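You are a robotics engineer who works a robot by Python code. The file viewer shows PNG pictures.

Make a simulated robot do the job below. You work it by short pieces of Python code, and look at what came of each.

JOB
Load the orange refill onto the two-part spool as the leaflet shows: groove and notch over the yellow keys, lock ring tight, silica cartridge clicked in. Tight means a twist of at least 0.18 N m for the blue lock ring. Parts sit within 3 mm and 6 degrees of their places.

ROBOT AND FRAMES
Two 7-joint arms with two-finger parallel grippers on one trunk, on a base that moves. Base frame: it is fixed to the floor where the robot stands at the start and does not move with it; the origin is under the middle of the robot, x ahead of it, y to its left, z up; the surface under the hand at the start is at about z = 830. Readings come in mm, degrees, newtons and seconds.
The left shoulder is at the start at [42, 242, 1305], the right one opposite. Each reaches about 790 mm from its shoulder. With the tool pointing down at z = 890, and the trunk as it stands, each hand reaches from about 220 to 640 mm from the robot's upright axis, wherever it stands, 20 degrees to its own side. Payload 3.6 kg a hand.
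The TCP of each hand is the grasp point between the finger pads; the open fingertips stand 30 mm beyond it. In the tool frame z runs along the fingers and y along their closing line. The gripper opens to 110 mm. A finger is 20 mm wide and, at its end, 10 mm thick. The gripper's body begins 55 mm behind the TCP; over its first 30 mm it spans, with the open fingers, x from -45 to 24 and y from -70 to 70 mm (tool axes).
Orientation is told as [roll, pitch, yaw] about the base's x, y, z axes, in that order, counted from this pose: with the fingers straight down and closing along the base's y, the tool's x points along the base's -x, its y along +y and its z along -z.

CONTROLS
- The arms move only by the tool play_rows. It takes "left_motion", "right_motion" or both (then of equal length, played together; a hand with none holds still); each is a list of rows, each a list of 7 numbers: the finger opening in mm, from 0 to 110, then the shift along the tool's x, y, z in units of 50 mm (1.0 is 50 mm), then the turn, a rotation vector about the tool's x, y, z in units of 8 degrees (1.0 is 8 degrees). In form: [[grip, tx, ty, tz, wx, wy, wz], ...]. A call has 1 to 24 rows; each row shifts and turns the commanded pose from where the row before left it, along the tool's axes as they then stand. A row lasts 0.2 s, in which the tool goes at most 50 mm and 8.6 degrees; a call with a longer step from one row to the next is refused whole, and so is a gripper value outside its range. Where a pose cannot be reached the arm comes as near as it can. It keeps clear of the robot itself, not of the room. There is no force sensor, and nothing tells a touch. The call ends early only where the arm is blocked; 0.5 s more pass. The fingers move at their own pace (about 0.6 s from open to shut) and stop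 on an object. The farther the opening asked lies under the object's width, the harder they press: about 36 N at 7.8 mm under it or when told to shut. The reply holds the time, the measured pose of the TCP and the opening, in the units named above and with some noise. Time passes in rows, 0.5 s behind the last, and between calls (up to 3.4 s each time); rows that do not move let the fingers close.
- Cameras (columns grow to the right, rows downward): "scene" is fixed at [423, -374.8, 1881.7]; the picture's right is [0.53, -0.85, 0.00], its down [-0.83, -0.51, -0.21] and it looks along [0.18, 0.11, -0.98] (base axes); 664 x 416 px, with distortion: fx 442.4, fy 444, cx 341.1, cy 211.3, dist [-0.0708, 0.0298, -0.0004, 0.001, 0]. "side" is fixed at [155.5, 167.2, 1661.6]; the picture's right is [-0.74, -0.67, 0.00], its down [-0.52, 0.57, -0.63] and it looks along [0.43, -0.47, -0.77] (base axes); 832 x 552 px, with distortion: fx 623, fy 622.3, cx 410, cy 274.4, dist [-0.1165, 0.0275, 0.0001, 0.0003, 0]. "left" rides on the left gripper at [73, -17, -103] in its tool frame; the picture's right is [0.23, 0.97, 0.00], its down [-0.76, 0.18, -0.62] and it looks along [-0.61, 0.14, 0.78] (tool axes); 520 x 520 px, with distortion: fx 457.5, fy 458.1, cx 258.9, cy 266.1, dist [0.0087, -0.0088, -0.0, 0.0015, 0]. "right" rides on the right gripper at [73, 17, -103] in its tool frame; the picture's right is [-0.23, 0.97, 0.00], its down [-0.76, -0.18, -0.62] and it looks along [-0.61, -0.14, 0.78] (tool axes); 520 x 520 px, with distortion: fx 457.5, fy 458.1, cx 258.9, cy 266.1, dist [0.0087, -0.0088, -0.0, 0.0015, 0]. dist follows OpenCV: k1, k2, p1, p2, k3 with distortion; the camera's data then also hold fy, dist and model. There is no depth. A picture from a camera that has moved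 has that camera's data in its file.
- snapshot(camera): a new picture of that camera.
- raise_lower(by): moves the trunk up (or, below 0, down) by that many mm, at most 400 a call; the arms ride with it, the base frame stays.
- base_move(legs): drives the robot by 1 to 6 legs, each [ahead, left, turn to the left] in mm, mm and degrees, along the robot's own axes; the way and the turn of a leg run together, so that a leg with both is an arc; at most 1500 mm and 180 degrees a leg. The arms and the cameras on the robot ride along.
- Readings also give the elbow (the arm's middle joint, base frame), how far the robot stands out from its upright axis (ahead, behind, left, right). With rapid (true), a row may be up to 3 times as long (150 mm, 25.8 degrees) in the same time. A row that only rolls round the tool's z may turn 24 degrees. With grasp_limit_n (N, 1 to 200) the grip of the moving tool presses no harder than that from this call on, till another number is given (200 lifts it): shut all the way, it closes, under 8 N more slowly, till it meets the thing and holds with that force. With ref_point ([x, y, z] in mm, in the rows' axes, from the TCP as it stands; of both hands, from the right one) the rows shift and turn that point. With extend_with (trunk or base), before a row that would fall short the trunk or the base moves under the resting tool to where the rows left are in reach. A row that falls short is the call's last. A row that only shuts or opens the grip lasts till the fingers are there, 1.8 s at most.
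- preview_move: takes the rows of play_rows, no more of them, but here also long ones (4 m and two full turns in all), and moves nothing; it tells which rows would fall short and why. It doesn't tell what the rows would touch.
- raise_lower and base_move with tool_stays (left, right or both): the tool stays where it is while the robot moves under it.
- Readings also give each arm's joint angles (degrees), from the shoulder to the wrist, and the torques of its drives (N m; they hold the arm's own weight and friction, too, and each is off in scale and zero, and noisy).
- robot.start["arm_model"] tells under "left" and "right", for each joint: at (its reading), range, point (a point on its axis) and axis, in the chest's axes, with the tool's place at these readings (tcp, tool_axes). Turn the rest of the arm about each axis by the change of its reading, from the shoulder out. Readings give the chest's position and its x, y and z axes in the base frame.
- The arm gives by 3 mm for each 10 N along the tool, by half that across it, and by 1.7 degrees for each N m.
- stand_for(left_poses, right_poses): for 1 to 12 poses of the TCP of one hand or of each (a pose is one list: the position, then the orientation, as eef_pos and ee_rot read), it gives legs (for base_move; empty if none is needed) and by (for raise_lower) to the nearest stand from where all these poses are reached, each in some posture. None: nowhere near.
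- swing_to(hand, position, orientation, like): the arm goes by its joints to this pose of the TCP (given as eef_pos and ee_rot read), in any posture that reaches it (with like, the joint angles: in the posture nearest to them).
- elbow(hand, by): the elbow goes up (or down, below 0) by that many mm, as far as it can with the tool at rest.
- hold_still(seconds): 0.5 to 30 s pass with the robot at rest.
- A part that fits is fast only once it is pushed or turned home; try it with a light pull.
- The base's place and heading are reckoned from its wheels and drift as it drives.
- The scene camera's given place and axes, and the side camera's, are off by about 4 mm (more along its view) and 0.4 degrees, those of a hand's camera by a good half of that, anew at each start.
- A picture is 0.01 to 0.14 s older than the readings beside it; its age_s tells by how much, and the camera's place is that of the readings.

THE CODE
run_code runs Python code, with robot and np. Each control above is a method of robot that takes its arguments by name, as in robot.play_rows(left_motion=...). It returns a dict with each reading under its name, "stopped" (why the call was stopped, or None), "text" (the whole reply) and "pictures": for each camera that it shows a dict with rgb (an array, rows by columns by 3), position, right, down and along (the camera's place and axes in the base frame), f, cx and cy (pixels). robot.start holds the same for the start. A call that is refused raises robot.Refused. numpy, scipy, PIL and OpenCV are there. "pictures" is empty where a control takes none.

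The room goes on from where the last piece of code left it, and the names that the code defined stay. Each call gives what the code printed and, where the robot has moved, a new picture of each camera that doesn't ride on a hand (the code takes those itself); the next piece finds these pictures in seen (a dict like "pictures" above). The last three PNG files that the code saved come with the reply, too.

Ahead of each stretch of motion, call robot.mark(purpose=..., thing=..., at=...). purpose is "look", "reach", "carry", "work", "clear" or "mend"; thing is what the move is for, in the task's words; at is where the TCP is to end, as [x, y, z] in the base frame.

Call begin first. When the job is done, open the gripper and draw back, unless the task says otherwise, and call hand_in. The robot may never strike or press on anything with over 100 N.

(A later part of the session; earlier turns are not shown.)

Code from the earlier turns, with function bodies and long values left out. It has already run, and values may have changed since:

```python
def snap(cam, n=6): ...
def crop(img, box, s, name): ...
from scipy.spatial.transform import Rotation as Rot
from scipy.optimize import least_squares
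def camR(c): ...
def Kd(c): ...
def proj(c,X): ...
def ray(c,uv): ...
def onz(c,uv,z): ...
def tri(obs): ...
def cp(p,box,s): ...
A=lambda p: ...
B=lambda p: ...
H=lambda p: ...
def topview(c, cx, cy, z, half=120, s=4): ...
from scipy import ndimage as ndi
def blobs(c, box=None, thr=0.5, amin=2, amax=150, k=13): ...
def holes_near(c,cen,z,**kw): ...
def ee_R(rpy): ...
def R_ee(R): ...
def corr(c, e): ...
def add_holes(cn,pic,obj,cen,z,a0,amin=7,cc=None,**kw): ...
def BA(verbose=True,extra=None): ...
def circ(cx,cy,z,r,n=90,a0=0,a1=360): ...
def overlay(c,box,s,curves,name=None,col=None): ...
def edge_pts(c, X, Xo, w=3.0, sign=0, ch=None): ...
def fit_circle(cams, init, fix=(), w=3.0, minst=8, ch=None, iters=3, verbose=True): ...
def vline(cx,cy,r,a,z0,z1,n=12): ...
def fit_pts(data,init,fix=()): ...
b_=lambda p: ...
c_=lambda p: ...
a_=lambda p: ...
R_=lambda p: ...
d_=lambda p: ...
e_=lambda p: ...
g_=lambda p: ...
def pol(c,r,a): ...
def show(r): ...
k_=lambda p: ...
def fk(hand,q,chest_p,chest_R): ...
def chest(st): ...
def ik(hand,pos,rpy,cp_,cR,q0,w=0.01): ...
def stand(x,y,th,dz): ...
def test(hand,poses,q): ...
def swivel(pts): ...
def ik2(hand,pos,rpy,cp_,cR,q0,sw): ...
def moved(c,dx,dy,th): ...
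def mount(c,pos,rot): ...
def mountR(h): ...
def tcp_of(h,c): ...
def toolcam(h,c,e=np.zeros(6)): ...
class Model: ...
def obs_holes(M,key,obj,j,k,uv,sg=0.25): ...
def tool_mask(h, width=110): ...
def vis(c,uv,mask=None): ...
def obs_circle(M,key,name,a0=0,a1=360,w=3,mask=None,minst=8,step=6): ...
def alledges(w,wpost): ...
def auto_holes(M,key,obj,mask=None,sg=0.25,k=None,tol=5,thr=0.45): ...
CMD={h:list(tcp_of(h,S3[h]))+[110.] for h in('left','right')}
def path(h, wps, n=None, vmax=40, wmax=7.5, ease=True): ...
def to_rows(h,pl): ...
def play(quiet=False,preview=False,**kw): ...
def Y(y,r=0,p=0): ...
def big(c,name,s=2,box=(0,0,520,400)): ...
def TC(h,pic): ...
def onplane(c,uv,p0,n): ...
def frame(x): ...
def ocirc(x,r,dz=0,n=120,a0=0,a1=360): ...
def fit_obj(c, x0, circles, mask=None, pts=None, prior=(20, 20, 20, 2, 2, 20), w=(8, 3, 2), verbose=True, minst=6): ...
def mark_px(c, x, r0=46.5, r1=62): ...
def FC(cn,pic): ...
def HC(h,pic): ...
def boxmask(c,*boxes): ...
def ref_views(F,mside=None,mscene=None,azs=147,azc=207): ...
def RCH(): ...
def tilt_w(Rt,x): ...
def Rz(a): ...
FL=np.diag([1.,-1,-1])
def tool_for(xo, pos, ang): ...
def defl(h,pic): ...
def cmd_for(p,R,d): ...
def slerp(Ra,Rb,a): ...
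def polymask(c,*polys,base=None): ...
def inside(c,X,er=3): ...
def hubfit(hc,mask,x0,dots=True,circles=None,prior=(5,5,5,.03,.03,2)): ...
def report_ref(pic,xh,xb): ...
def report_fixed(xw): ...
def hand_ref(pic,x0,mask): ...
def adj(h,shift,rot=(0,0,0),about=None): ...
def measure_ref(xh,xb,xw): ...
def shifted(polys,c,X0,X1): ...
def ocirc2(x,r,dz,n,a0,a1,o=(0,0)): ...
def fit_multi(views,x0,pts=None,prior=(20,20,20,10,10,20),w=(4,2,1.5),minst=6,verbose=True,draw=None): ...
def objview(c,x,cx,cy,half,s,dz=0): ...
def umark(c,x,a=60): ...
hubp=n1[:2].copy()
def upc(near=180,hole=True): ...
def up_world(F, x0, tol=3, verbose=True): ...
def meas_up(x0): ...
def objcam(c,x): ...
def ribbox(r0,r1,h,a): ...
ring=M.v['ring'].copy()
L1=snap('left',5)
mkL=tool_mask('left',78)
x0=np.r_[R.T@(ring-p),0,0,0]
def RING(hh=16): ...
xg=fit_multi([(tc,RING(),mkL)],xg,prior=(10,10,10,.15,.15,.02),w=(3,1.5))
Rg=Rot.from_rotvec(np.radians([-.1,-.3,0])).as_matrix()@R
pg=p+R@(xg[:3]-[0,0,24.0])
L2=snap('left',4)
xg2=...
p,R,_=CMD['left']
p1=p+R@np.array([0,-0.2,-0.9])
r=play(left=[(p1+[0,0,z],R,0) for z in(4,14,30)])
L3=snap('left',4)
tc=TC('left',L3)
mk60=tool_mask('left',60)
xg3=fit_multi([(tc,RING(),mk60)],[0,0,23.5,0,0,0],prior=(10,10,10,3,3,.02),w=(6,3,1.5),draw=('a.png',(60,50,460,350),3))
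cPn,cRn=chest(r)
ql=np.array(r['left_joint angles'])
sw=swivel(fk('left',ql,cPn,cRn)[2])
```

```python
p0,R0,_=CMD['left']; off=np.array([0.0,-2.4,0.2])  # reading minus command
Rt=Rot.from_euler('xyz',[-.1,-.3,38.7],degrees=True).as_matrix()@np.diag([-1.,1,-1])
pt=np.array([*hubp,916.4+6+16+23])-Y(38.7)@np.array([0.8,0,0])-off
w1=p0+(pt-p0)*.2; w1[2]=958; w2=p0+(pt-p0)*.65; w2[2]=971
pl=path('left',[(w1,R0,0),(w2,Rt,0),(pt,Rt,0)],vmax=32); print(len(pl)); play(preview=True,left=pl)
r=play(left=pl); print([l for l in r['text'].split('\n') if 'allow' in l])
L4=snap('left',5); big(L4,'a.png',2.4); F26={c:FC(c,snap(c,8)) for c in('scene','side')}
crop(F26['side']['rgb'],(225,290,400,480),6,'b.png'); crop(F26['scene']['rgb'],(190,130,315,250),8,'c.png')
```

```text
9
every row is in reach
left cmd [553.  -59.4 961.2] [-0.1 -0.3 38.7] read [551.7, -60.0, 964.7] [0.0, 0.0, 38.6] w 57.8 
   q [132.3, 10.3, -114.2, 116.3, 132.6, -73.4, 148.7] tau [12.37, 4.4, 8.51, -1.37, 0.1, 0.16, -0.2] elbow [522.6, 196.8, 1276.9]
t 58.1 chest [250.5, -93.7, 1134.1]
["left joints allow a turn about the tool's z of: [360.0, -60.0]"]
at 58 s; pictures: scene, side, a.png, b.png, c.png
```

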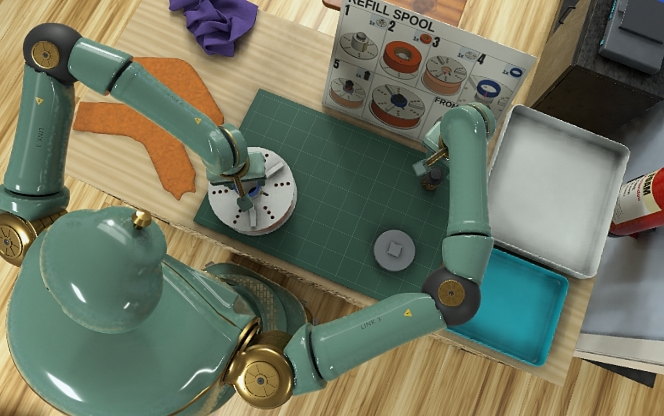

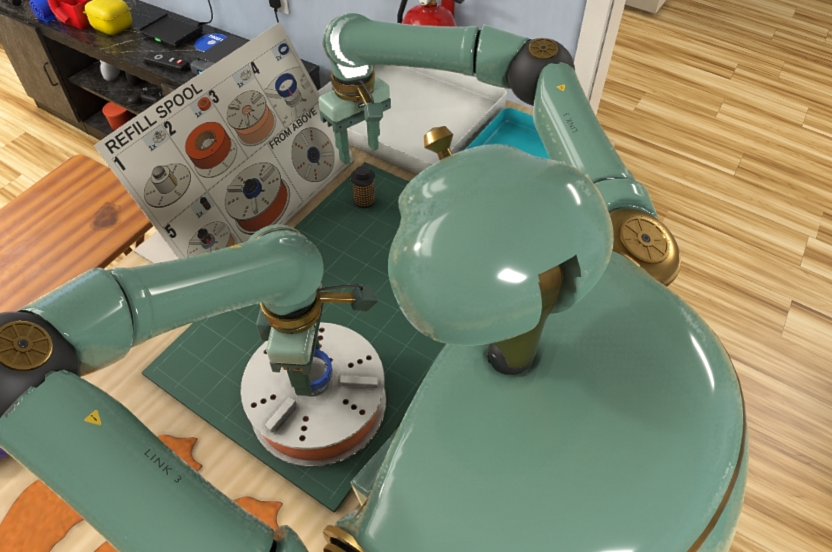

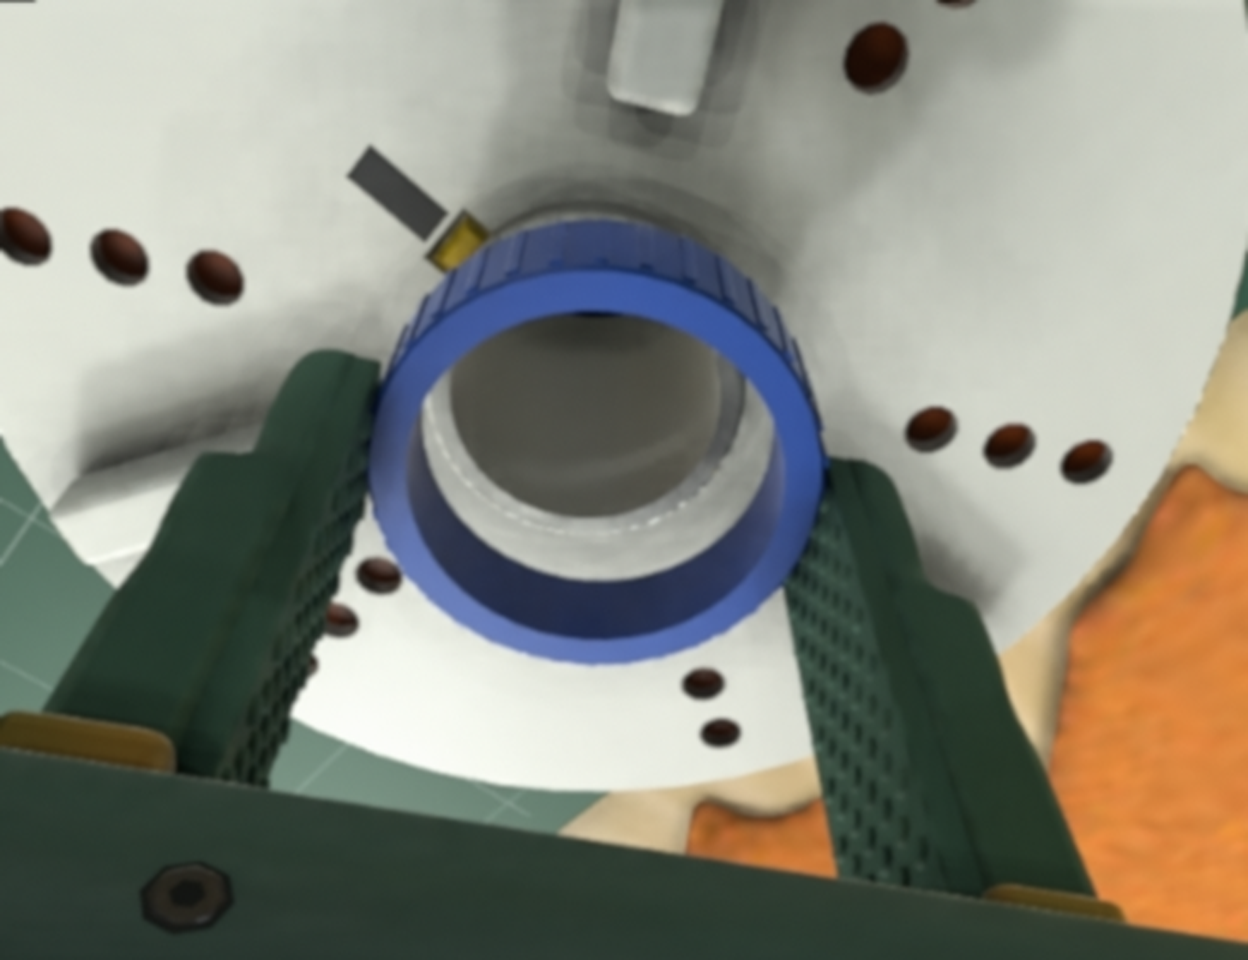

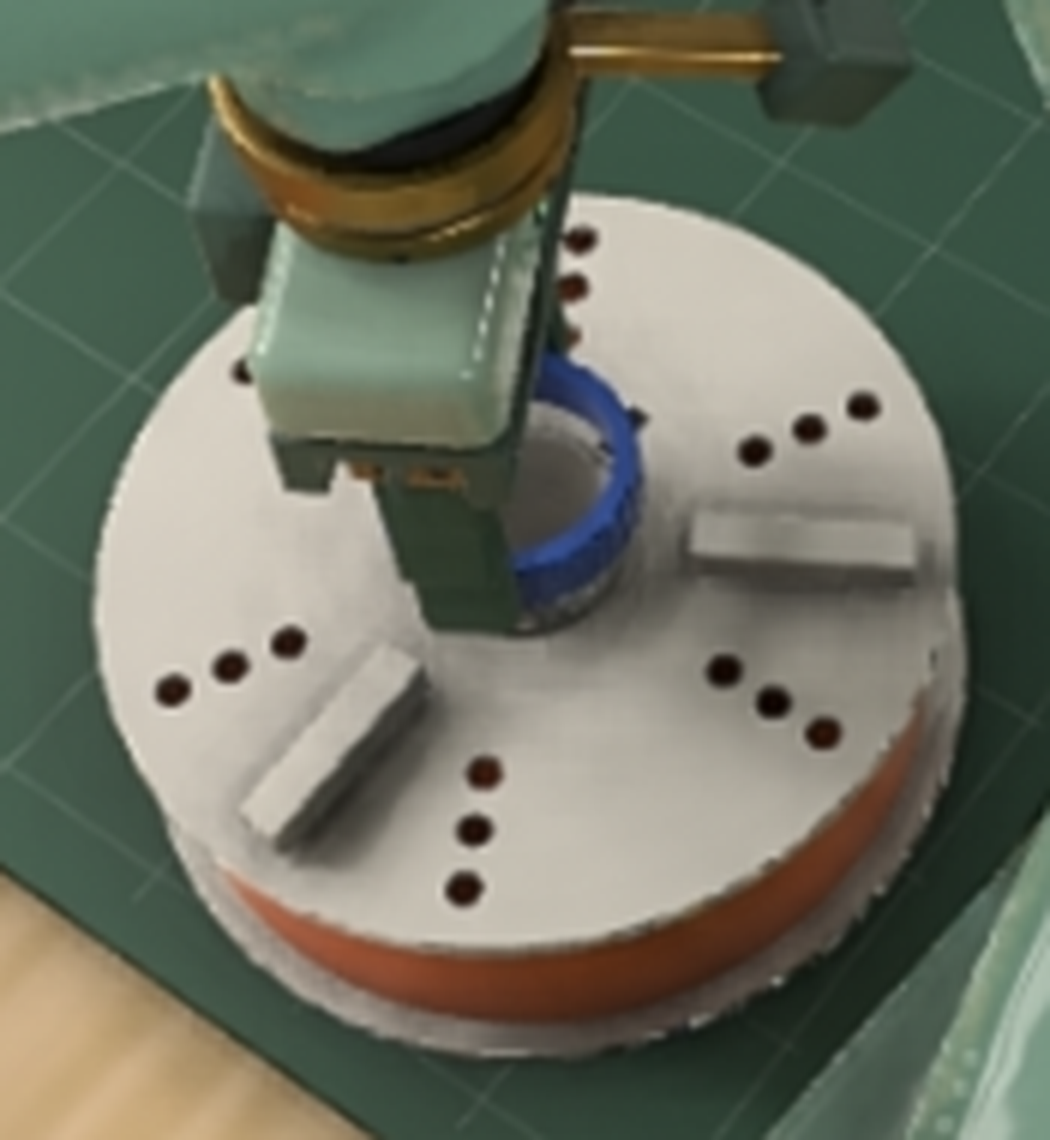

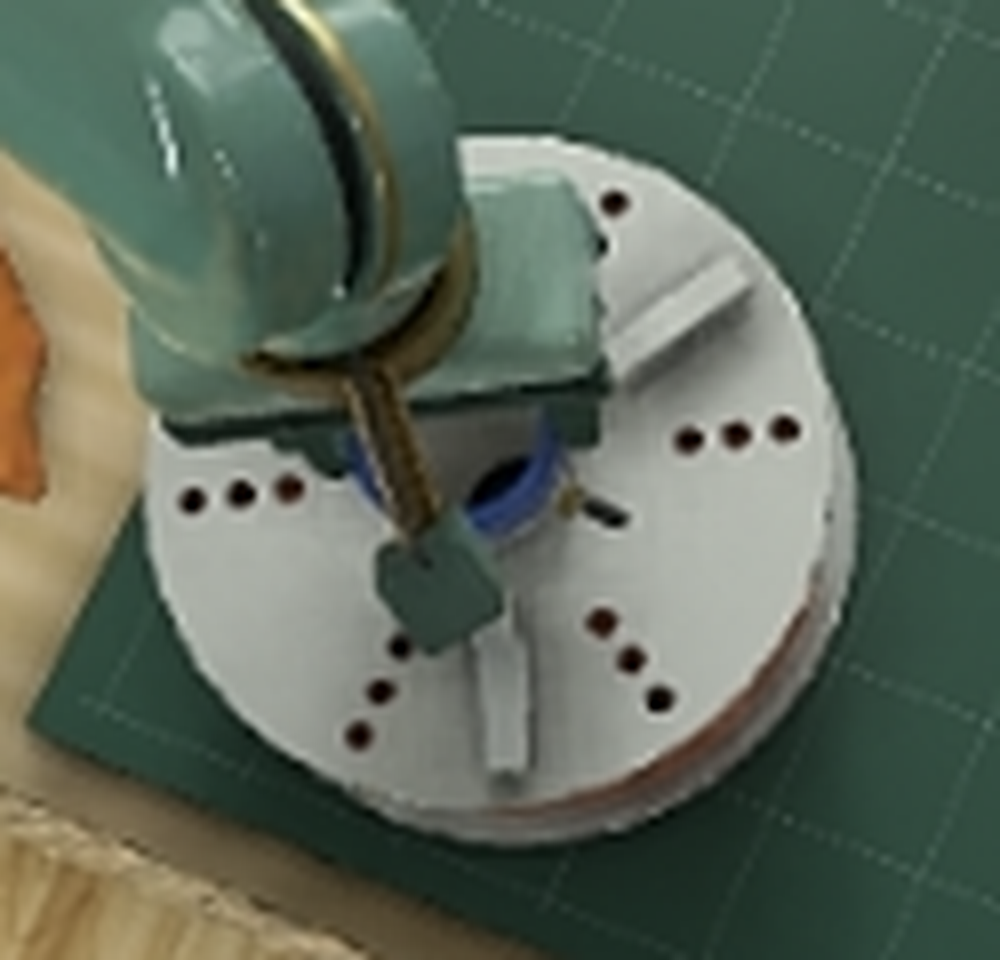

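```python
def flange_in_tool(h,pic,width,ribang=-21.26,x0=None,w=(6,3,1.5,1),draw=None,extra=None,verbose=True):
    tc=TC(h,pic); p,R=tcp_of(h,pic)
    if x0 is None:
        Ro=R.T@Rz(ribang)@FL; x0=np.r_[R.T@(np.r_[hubp,899.7]-p),np.degrees([-Ro[1,2],Ro[0,2]]),np.degrees(np.arctan2(Ro[1,0],Ro[0,0]))]
    m=tool_mask(h,width)
    if extra is not None: m=m&extra
    po,Ro=frame(x0); co=Ro.T@(tc['position']-po); cs=[(100,0,(-1,-1,-1),0,360)]
    for k in range(6):
        for r_ in(58,72,86):
            o=pol([0,0],r_,30+60*k); a=np.degrees(np.arctan2(co[1]-o[1],co[0]-o[0])); cs.append((4.2,0,(1,1,1),a-95,a+95,o))
    return fit_multi([(tc,cs,m)],x0,prior=(10,10,10,1,1,10),w=w,draw=draw,verbose=verbose)
tc=TC('left',L4)
xg4=fit_multi([(tc,[(24.3,0,None,0,360),(29.3,0,None,100,260)],mk60)],xg3,prior=(10,10,10,1,1,.02),w=(2,1))
xf4=flange_in_tool('left',L4,60,draw=('a.png',(0,0,520,380),2.4))
po,Ro=frame(xf4); print('neck top',po-Ro[:,2]*16.7,'ring bottom',frame(xg3)[0]+frame(xg3)[1][:,2]*16)
ins=inside(tc,ocirc(xg3,24.3,16),2)&inside(tc,ocirc(xg3,24.3,0),2)
xn=fit_multi([(tc,[(19.6,0,(1,1,1),90,270)],ins)],np.r_[po-Ro[:,2]*16.7,0,0,0],prior=(5,5,.05,.02,.02,.02),w=(3,1.5),minst=3)
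# ring in the fixed cameras
p,R=tcp_of('left',L4); x0=np.r_[p+R@xg3[:3],0,0,0]
xgw=fit_multi([(F26['side'],[(24.3,0,(-.7,-.7,.3),-150,-60),(29.3,0,(.7,.7,-.3),-110,-60),(29.5,-16,(.7,.7,0),170,215)],None),(F26['scene'],[(24.3,0,(-.7,-.7,.3),-125,-55),(29.5,-16,(.7,.7,0),-125,-70)],None)],x0,prior=(5,5,5,.02,.02,.02),w=(2,1.5),draw=('b.png',(290,340,350,405),16))
print(x0,xgw[:2]-hubp, R.T@np.r_[xgw[:2]-hubp,0])
```

```text
fit [ 1.78 -0.04 21.65  0.04  0.92  0.  ] mad 0.125 [122, 56] sd [0.09 0.04 0.16 0.18 0.18 0.02]
fit [   0.67   -1.84   64.16    0.18    0.25 -120.12] mad 0.139 [120, 8, 8, 7, 8, 8, 8, 8, 8, 8, 8, 4] sd [0.05 0.06 0.08 0.06 0.04 0.04]
neck top [ 0.595 -1.79  47.464] ring bottom [ 1.36   0.049 38.308]
fit [ 0.69 -2.1  47.46 -0.    0.    0.  ] mad 0.12 [41] sd [0.05 0.06 0.04 0.02 0.02 0.02]
fit [550.47 -61.09 942.64   0.    -0.     0.  ] mad 0.207 [5, 7, 8, 4, 8] sd [0.31 0.19 0.58 0.02 0.02 0.02]
[550.947 -60.131 940.957   0.      0.      0.   ] [-1.902  1.18 ] [0.75  2.109 0.003]
at 58 s; pictures: a.png, b.png
```

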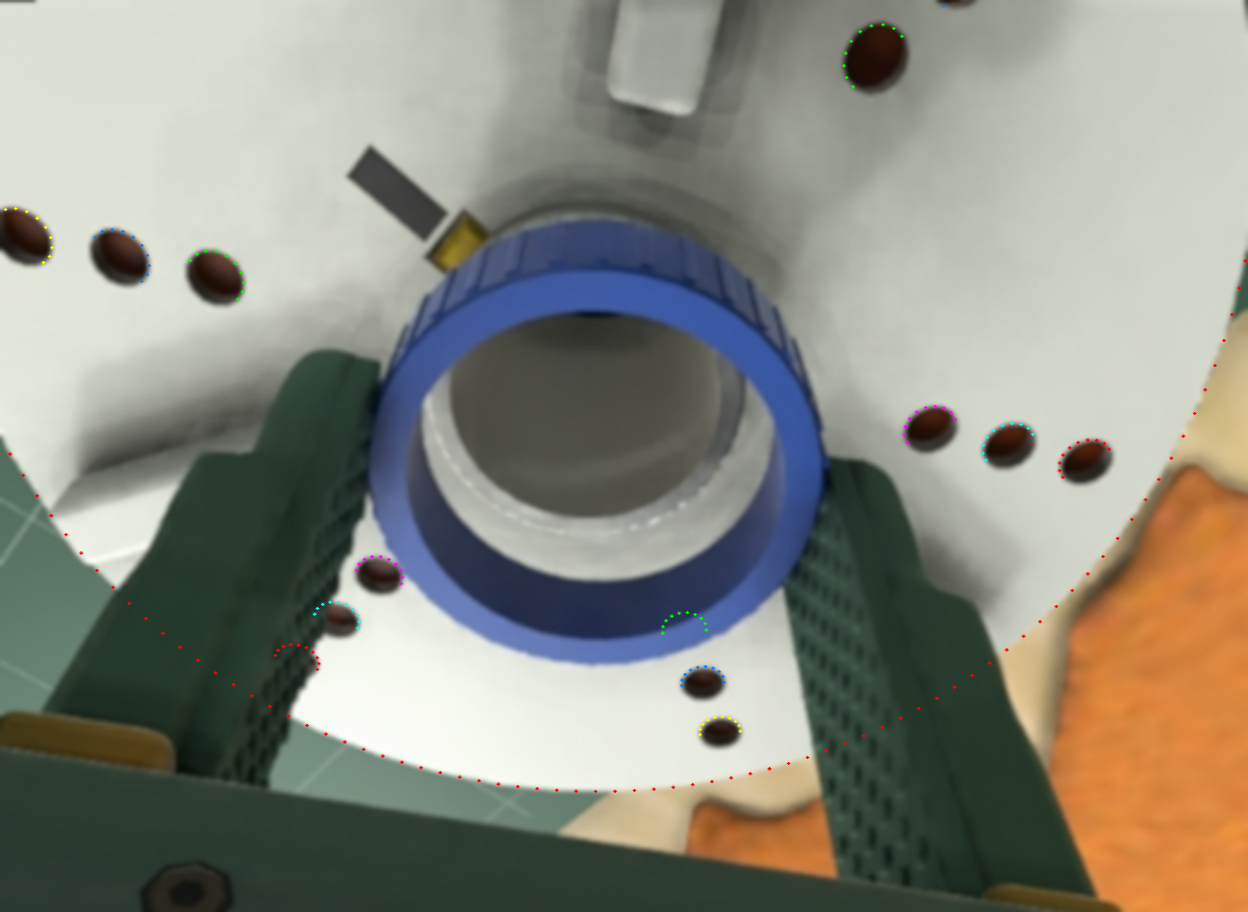

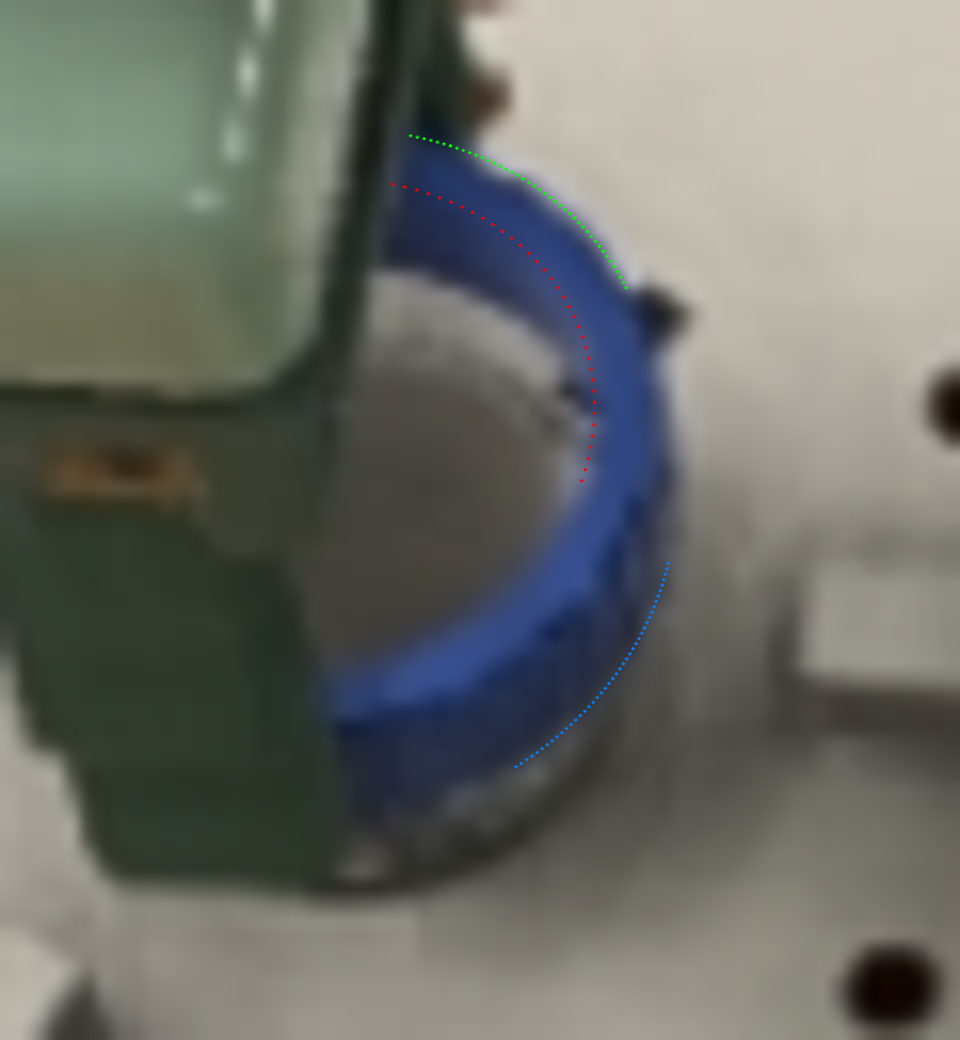

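```python
p,R,_=CMD['left']; pt=p+R@np.array([-0.75,-2.0,7.3]); Rt=R@Rot.from_rotvec(np.radians([0.18,0.0,0])).as_matrix()
r=play(left=[(pt+[0,0,3.5],Rt,0),(pt,Rt,0)])
def meas_ring(width=60,x0=None,ribang=-21.26,name='a.png',verbose=False):
    L=snap('left',4); tc=TC('left',L); m=tool_mask('left',width)
    xg=fit_multi([(tc,[(24.3,0,None,0,360),(29.3,0,None,100,260)],m)],xg3 if x0 is None else x0,prior=(10,10,10,1,1,.02),w=(3,2,1),verbose=verbose)
    ex=~ndi.binary_dilation(inside(tc,ocirc(xg,30),1),iterations=4)
    xf=flange_in_tool('left',L,width,ribang,extra=ex,verbose=verbose)
    po,Ro=frame(xf); rel=Ro.T@(xg[:3]-po); nk=po-Ro[:,2]*16.7
    print('ring',xg[:5].round(2),'flange',xf.round(2),'neck',nk.round(2),'ring top over flange',round(-rel[2],2))
    if name: big(L,name,2.4)
    return L,xg,xf
L5,xg5,xf5=meas_ring()
```

```text
left cmd [554.9 -60.5 953.9] [-0.28 -0.3  38.7 ] read [555.0, -62.4, 956.5] [-0.4, 0.1, 38.7] w 57.8 
   q [131.2, 10.0, -114.8, 115.9, 130.7, -72.5, 148.7] tau [12.54, 3.83, 7.95, -1.52, -0.02, 0.31, -0.19] elbow [525.0, 197.9, 1273.4]
t 59.1 chest [250.6, -93.8, 1134.1]
ring [ 1.58 -0.08 21.92 -0.35  0.7 ] flange [   2.52    1.38   56.46   -0.25    0.16 -120.08] neck [ 2.48  1.3  39.76] ring top over flange 34.56
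at 59 s; pictures: scene, side, a.png
```

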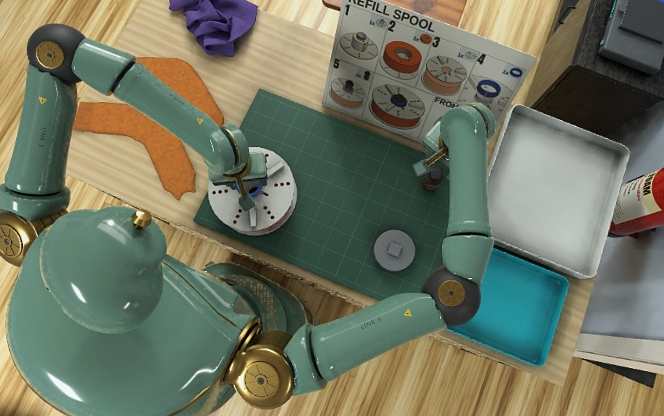

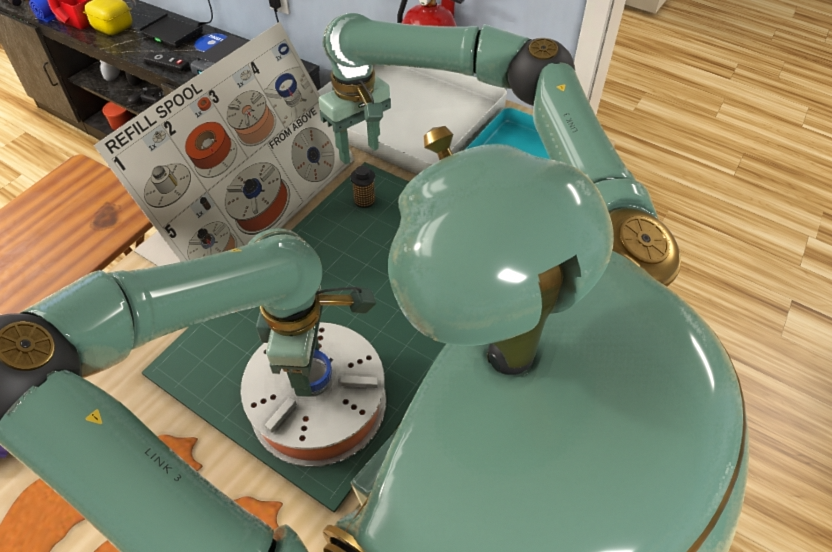

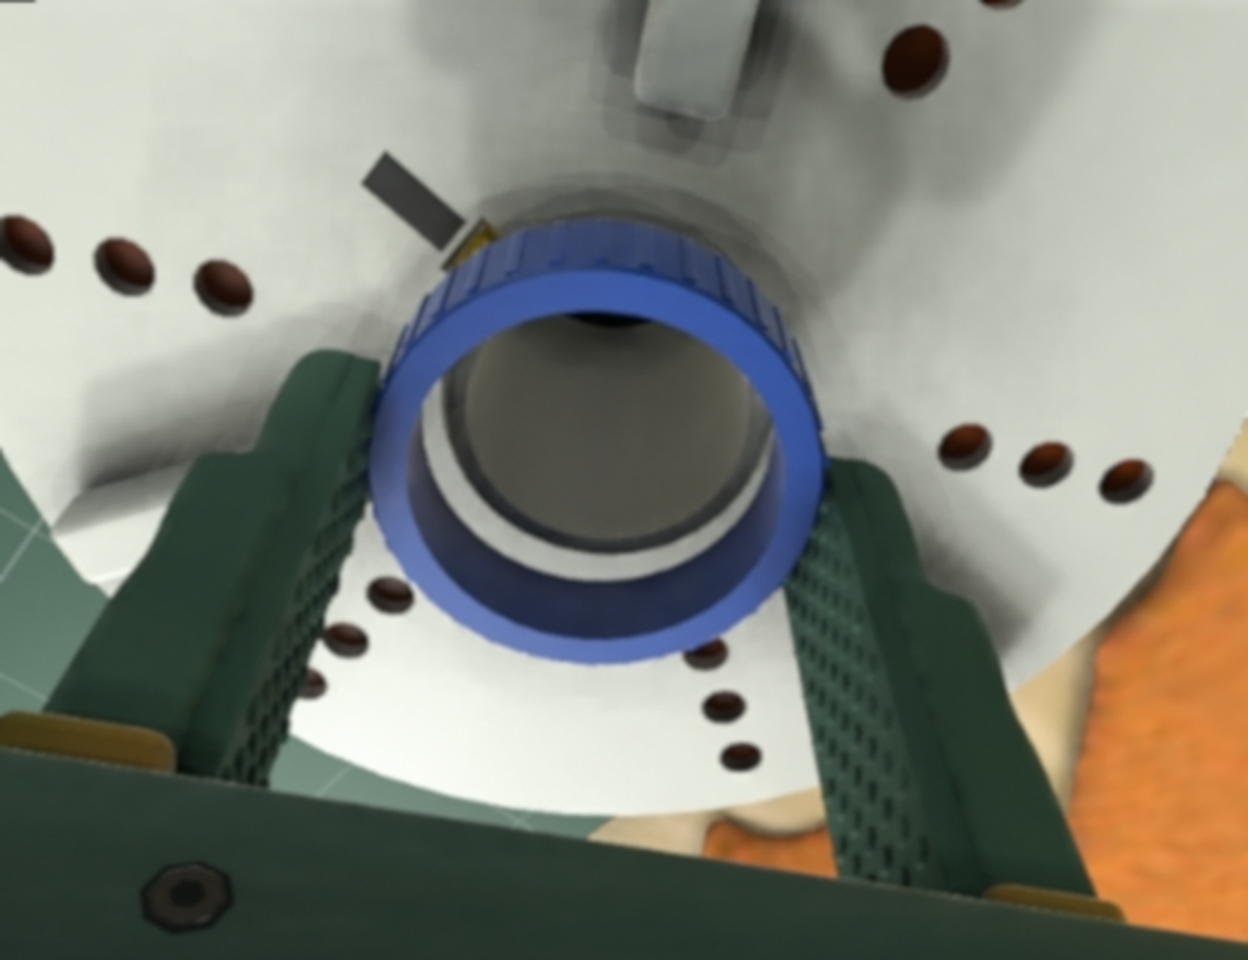

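```python
p,R,_=CMD['left']; pt=p+R@np.array([0.8,0.95,0.5]); Rt=R@Rot.from_rotvec(np.radians([-0.12,0.0,0])).as_matrix()
r=play(left=[(pt,Rt,0),(pt-[0,0,2],Rt,0),(pt-[0,0,4.5],Rt,0)])
L6,xg6,xf6=meas_ring()
```

```text
left cmd [553.7 -60.2 948.9] [-0.16 -0.3  38.7 ] read [552.8, -63.3, 950.6] [-0.4, 0.1, 38.7] w 57.8 
   q [130.7, 9.7, -115.3, 116.2, 129.6, -71.7, 149.2] tau [13.08, 3.66, 8.33, -1.23, -0.02, 0.34, -0.2] elbow [526.9, 195.7, 1269.4]
t 60.0 chest [250.6, -93.7, 1134.1]
ring [ 1.42 -0.09 22.09 -0.4   0.82] flange [   1.08    0.44   50.44   -0.03    0.11 -119.98] neck [ 1.05  0.43 33.74] ring top over flange 28.35
at 60 s; pictures: scene, side, a.png
```

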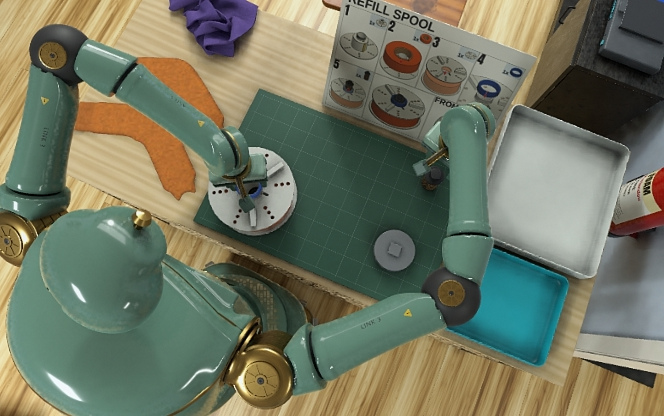

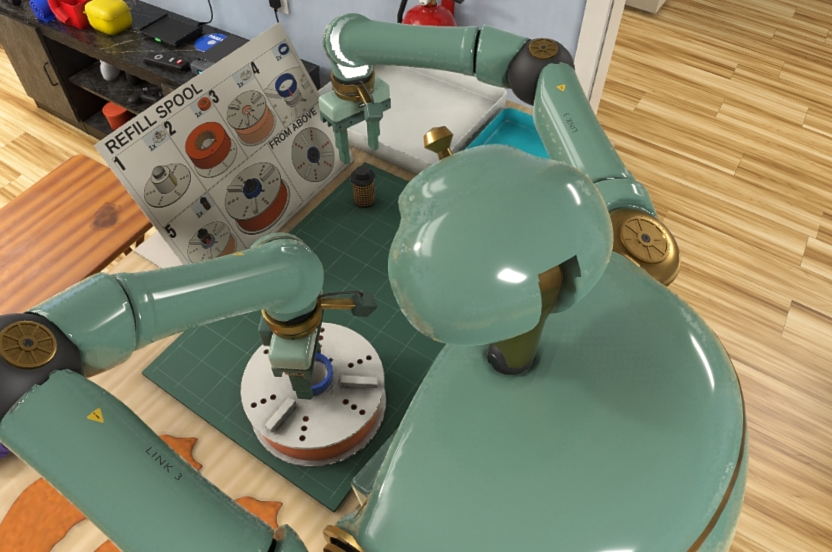

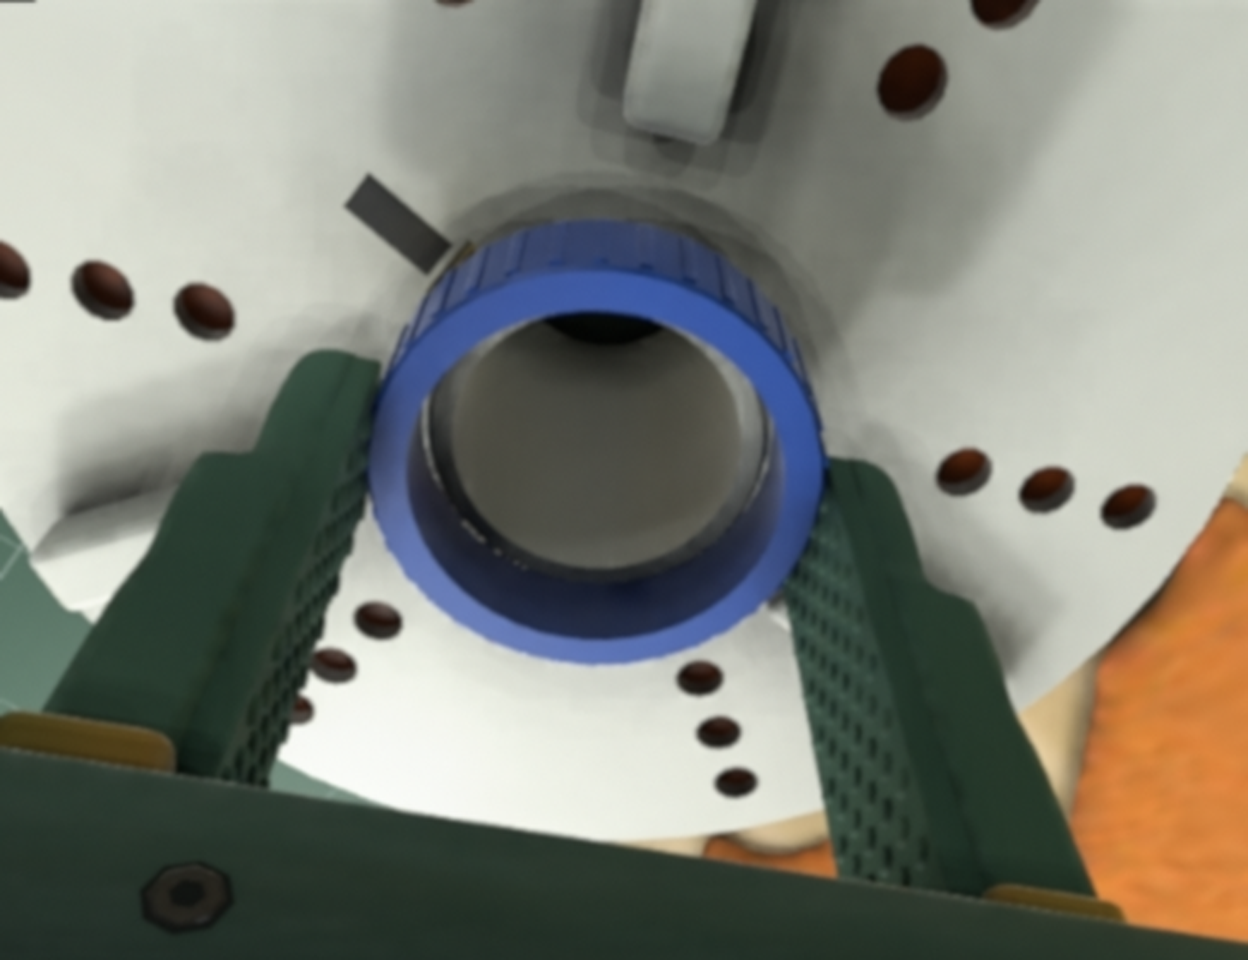

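```python
last=xf6[2]
for i in range(3):
    p,R,_=CMD['left']
    r=play(left=[(p-[0,0,1.75],R,0),(p-[0,0,3.5],R,0)])
    L7,xg7,xf7=meas_ring()
    if last-xf7[2]<2.6 or xf7[2]-xg7[2]<21: break
    last=xf7[2]
```

```text
left cmd [553.7 -60.2 945.4] [-0.16 -0.3  38.7 ] read [553.0, -62.6, 946.1] [-0.4, 0.1, 38.6] w 57.8 
   q [130.3, 9.8, -115.6, 116.2, 129.0, -71.4, 149.2] tau [12.61, 4.06, 8.28, -1.65, -0.08, 0.36, -0.22] elbow [528.0, 197.7, 1269.3]
t 60.9 chest [250.5, -93.6, 1134.1]
ring [ 1.15 -0.11 22.39 -0.5   0.87] flange [   2.2     0.6    47.18    0.09    0.04 -119.89] neck [ 2.19  0.62 30.48] ring top over flange 24.79
left cmd [553.7 -60.2 941.9] [-0.16 -0.3  38.7 ] read [553.4, -62.0, 943.7] [-0.2, 0.1, 38.6] w 57.8 
   q [129.9, 9.5, -115.9, 116.1, 128.6, -71.2, 149.3] tau [13.88, 3.59, 8.78, -2.16, -0.49, 0.4, -0.19] elbow [529.5, 194.1, 1265.8]
t 61.4 chest [250.2, -93.7, 1134.1]
ring [-0.53  0.15 23.35 -0.22  3.25] flange [   1.53    0.46   43.94    0.15   -0.14 -119.91] neck [ 1.57  0.5  27.24] ring top over flange 20.58
at 61 s; pictures: scene, side, a.png
```

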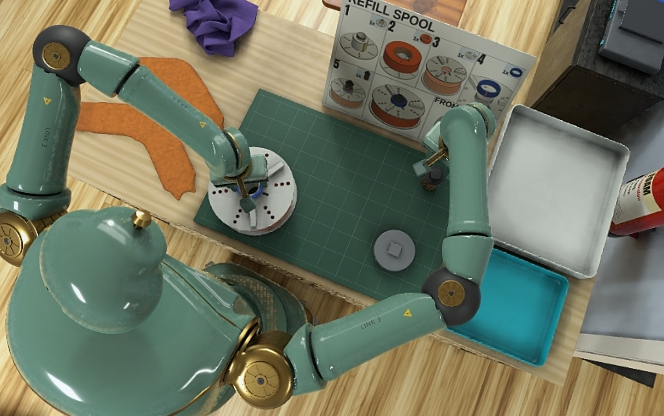

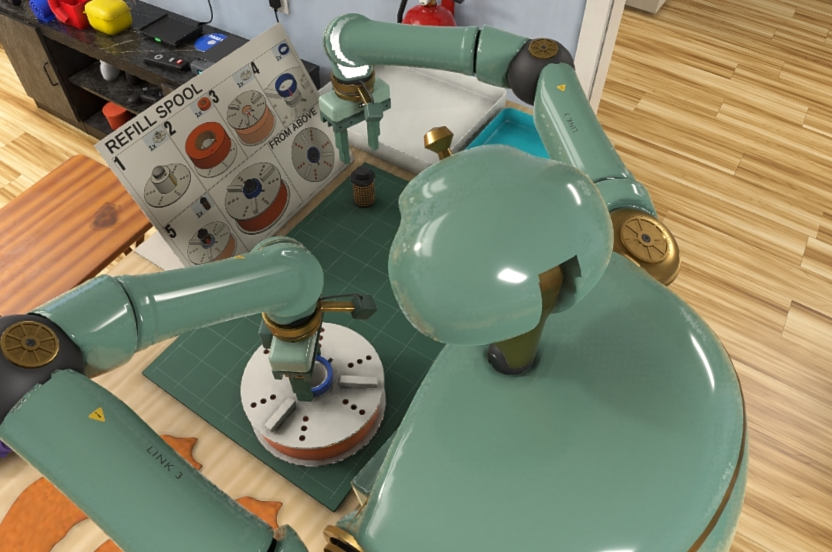

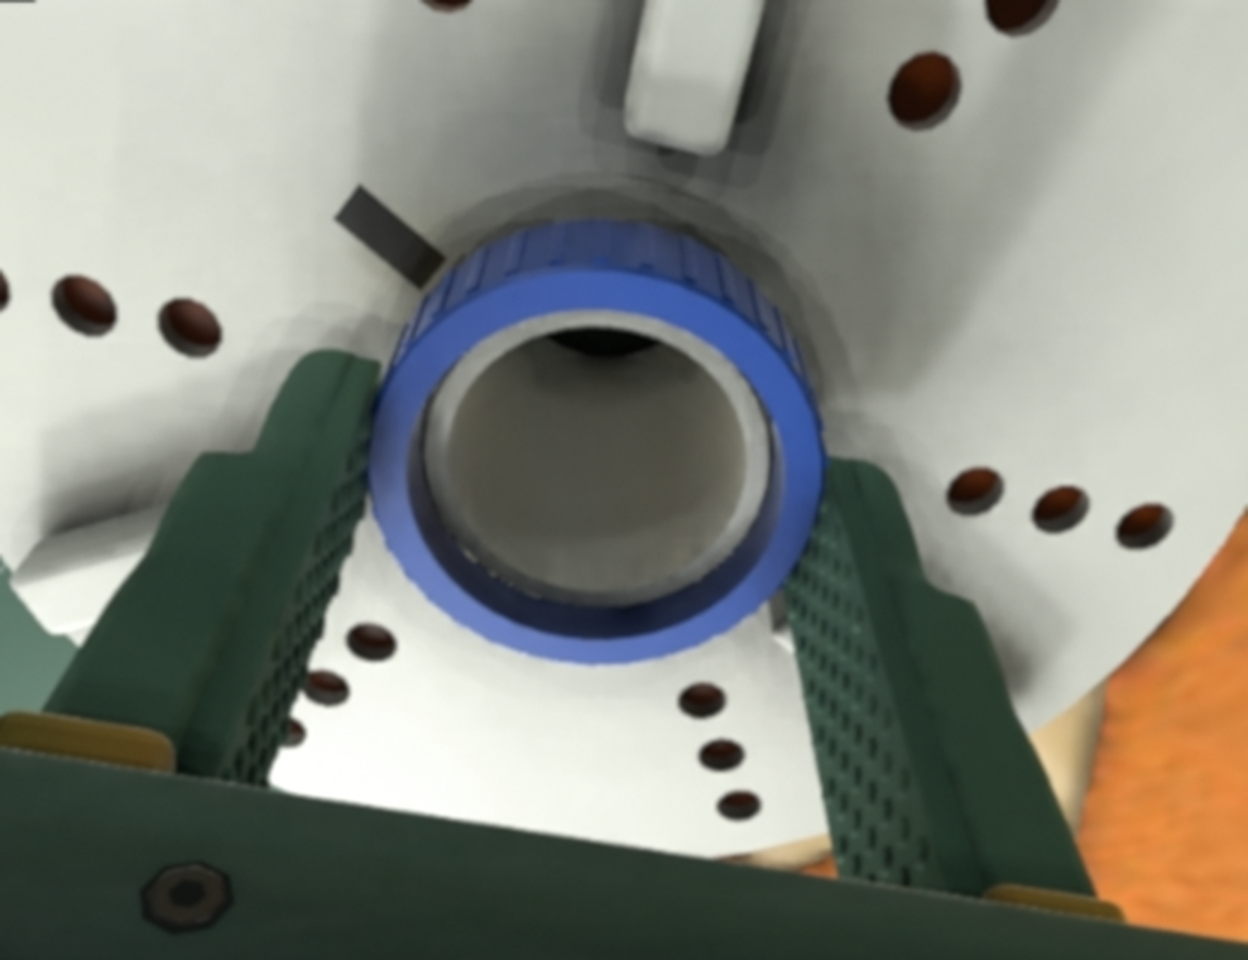

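```python
def meas_ring(width=60,x0=None,ribang=-21.26,name='a.png',verbose=False,w=(2,1)):
    L=snap('left',4); tc=TC('left',L); m=tool_mask('left',width)
    xg=fit_multi([(tc,[(24.3,0,(0,0,1),95,265),(29.3,0,None,100,260),(29.3,0,(-.4,-.4,-.8),-70,70)],m)],xg3 if x0 is None else x0,prior=(10,10,10,.3,.3,.02),w=w,verbose=verbose)
    ex=~ndi.binary_dilation(inside(tc,ocirc(xg,30),1),iterations=4)
    xf=flange_in_tool('left',L,width,ribang,extra=ex,verbose=verbose)
    po,Ro=frame(xf); rel=Ro.T@(xg[:3]-po); nk=po-Ro[:,2]*16.7
    print('ring',xg[:5].round(2),'flange',xf.round(2),'neck',nk.round(2),'ring top over flange',round(-rel[2],2))
    if name: big(L,name,2.4)
    return L,xg,xf
p,R,_=CMD['left']; pt=p+R@np.array([0.1,0.3,0])
r=play(left=[(pt-[0,0,1],R,0),(pt-[0,0,2],R,0),(pt-[0,0,3],R,0)])
L8,xg8,xf8=meas_ring()
```

```text
left cmd [553.4 -60.  938.9] [-0.16 -0.3  38.7 ] read [553.4, -62.0, 943.7] [-0.3, 0.1, 38.6] w 57.8 
   q [129.9, 9.5, -115.9, 116.0, 128.5, -71.2, 149.2] tau [10.08, 1.89, 6.36, -1.01, -0.54, 0.42, -0.2] elbow [529.5, 194.1, 1265.8]
t 62.2 chest [250.3, -92.6, 1134.3]
ring [ 1.02  0.01 22.56 -0.21  0.83] flange [   1.52    0.46   43.9     0.17   -0.04 -119.9 ] neck [ 1.54  0.5  27.2 ] ring top over flange 21.34
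at 62 s; pictures: scene, side, a.png
```

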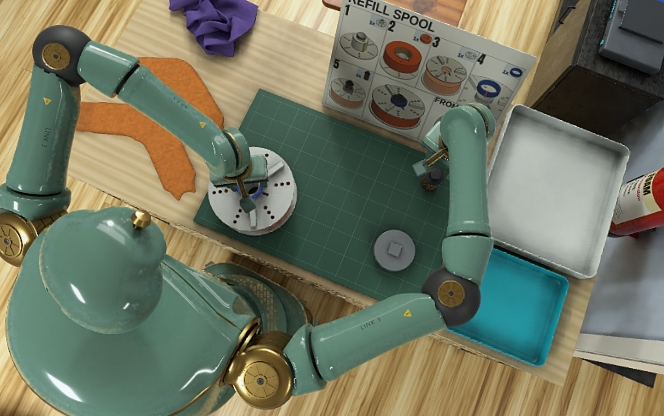

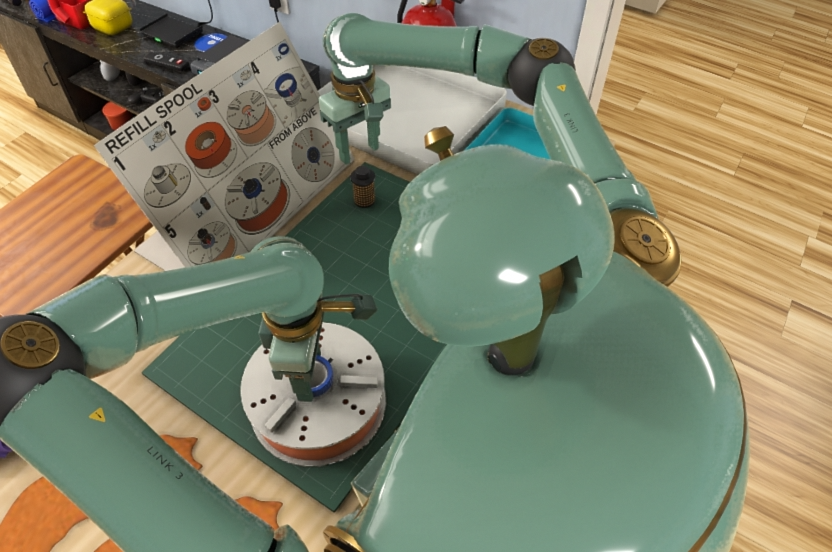

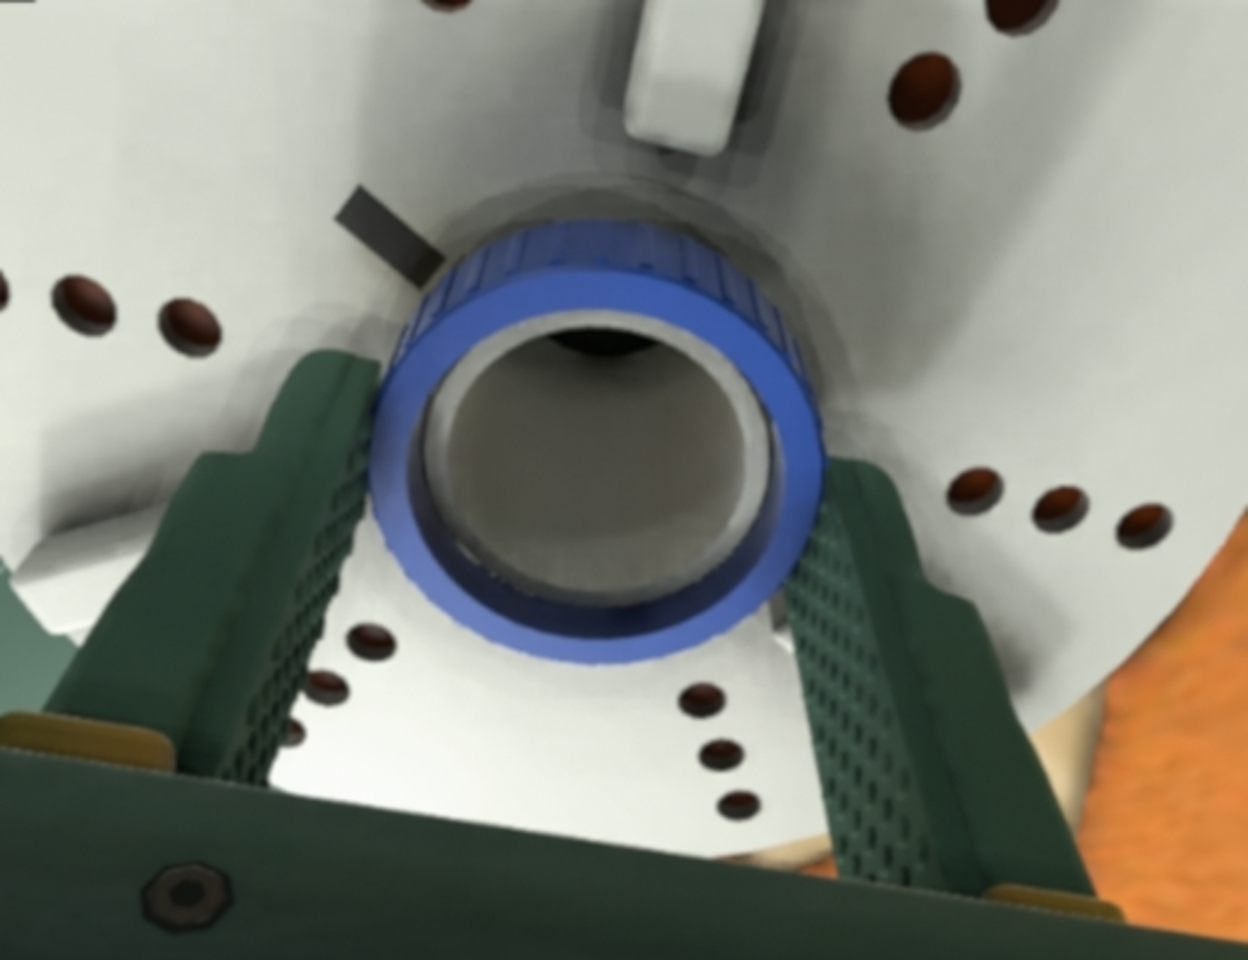

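```python
robot.mark(purpose='work',thing='blue lock ring',at=[*map(float,hubp),938.0])
def screw(deg,dz,ax=(1.3,0.1),step=8.3,g=0,**kw):
    p,R,_=CMD['left']; c=p+R@np.array([*ax,0]); n=int(np.ceil(abs(deg)/step)); pl=[]
    for i in range(1,n+1):
        Q=Rz(-deg*i/n); pl.append((c+Q@(p-c)-[0,0,dz*i/n],Q@R,g))
    return play(left=pl,**kw)
def spool_fixed(x0=None):
    F={c:FC(c,snap(c,4)) for c in('scene','side')}; return up_world(F,np.r_[hubp,899.7,0,0,8.74] if x0 is None else x0)
r=screw(60,0.0)
L9,xg9,xf9=meas_ring(); xs=spool_fixed()
```

```text
left cmd [553.5 -61.3 938.9] [ -0.16  -0.3  -21.3 ] read [554.2, -64.0, 943.6] [-0.3, 0.0, -21.2] w 57.8 
   q [120.0, 12.8, -106.6, 115.6, 126.1, -84.5, 97.2] tau [10.21, 2.16, 6.53, -0.03, 0.03, 0.04, -0.23] elbow [547.5, 214.2, 1219.0]
t 64.2 chest [250.7, -92.8, 1134.1]
ring [ 0.9   0.07 22.76  0.03  0.5 ] flange [   1.73    0.3    43.43    0.13   -0.   -179.33] neck [ 1.73  0.33 26.73] ring top over flange 20.67
upper flange [552.61 -62.07 899.8    0.05   0.1    8.8 ] 25 mad 0.047 notch -81.2
at 64 s; pictures: scene, side, a.png
```

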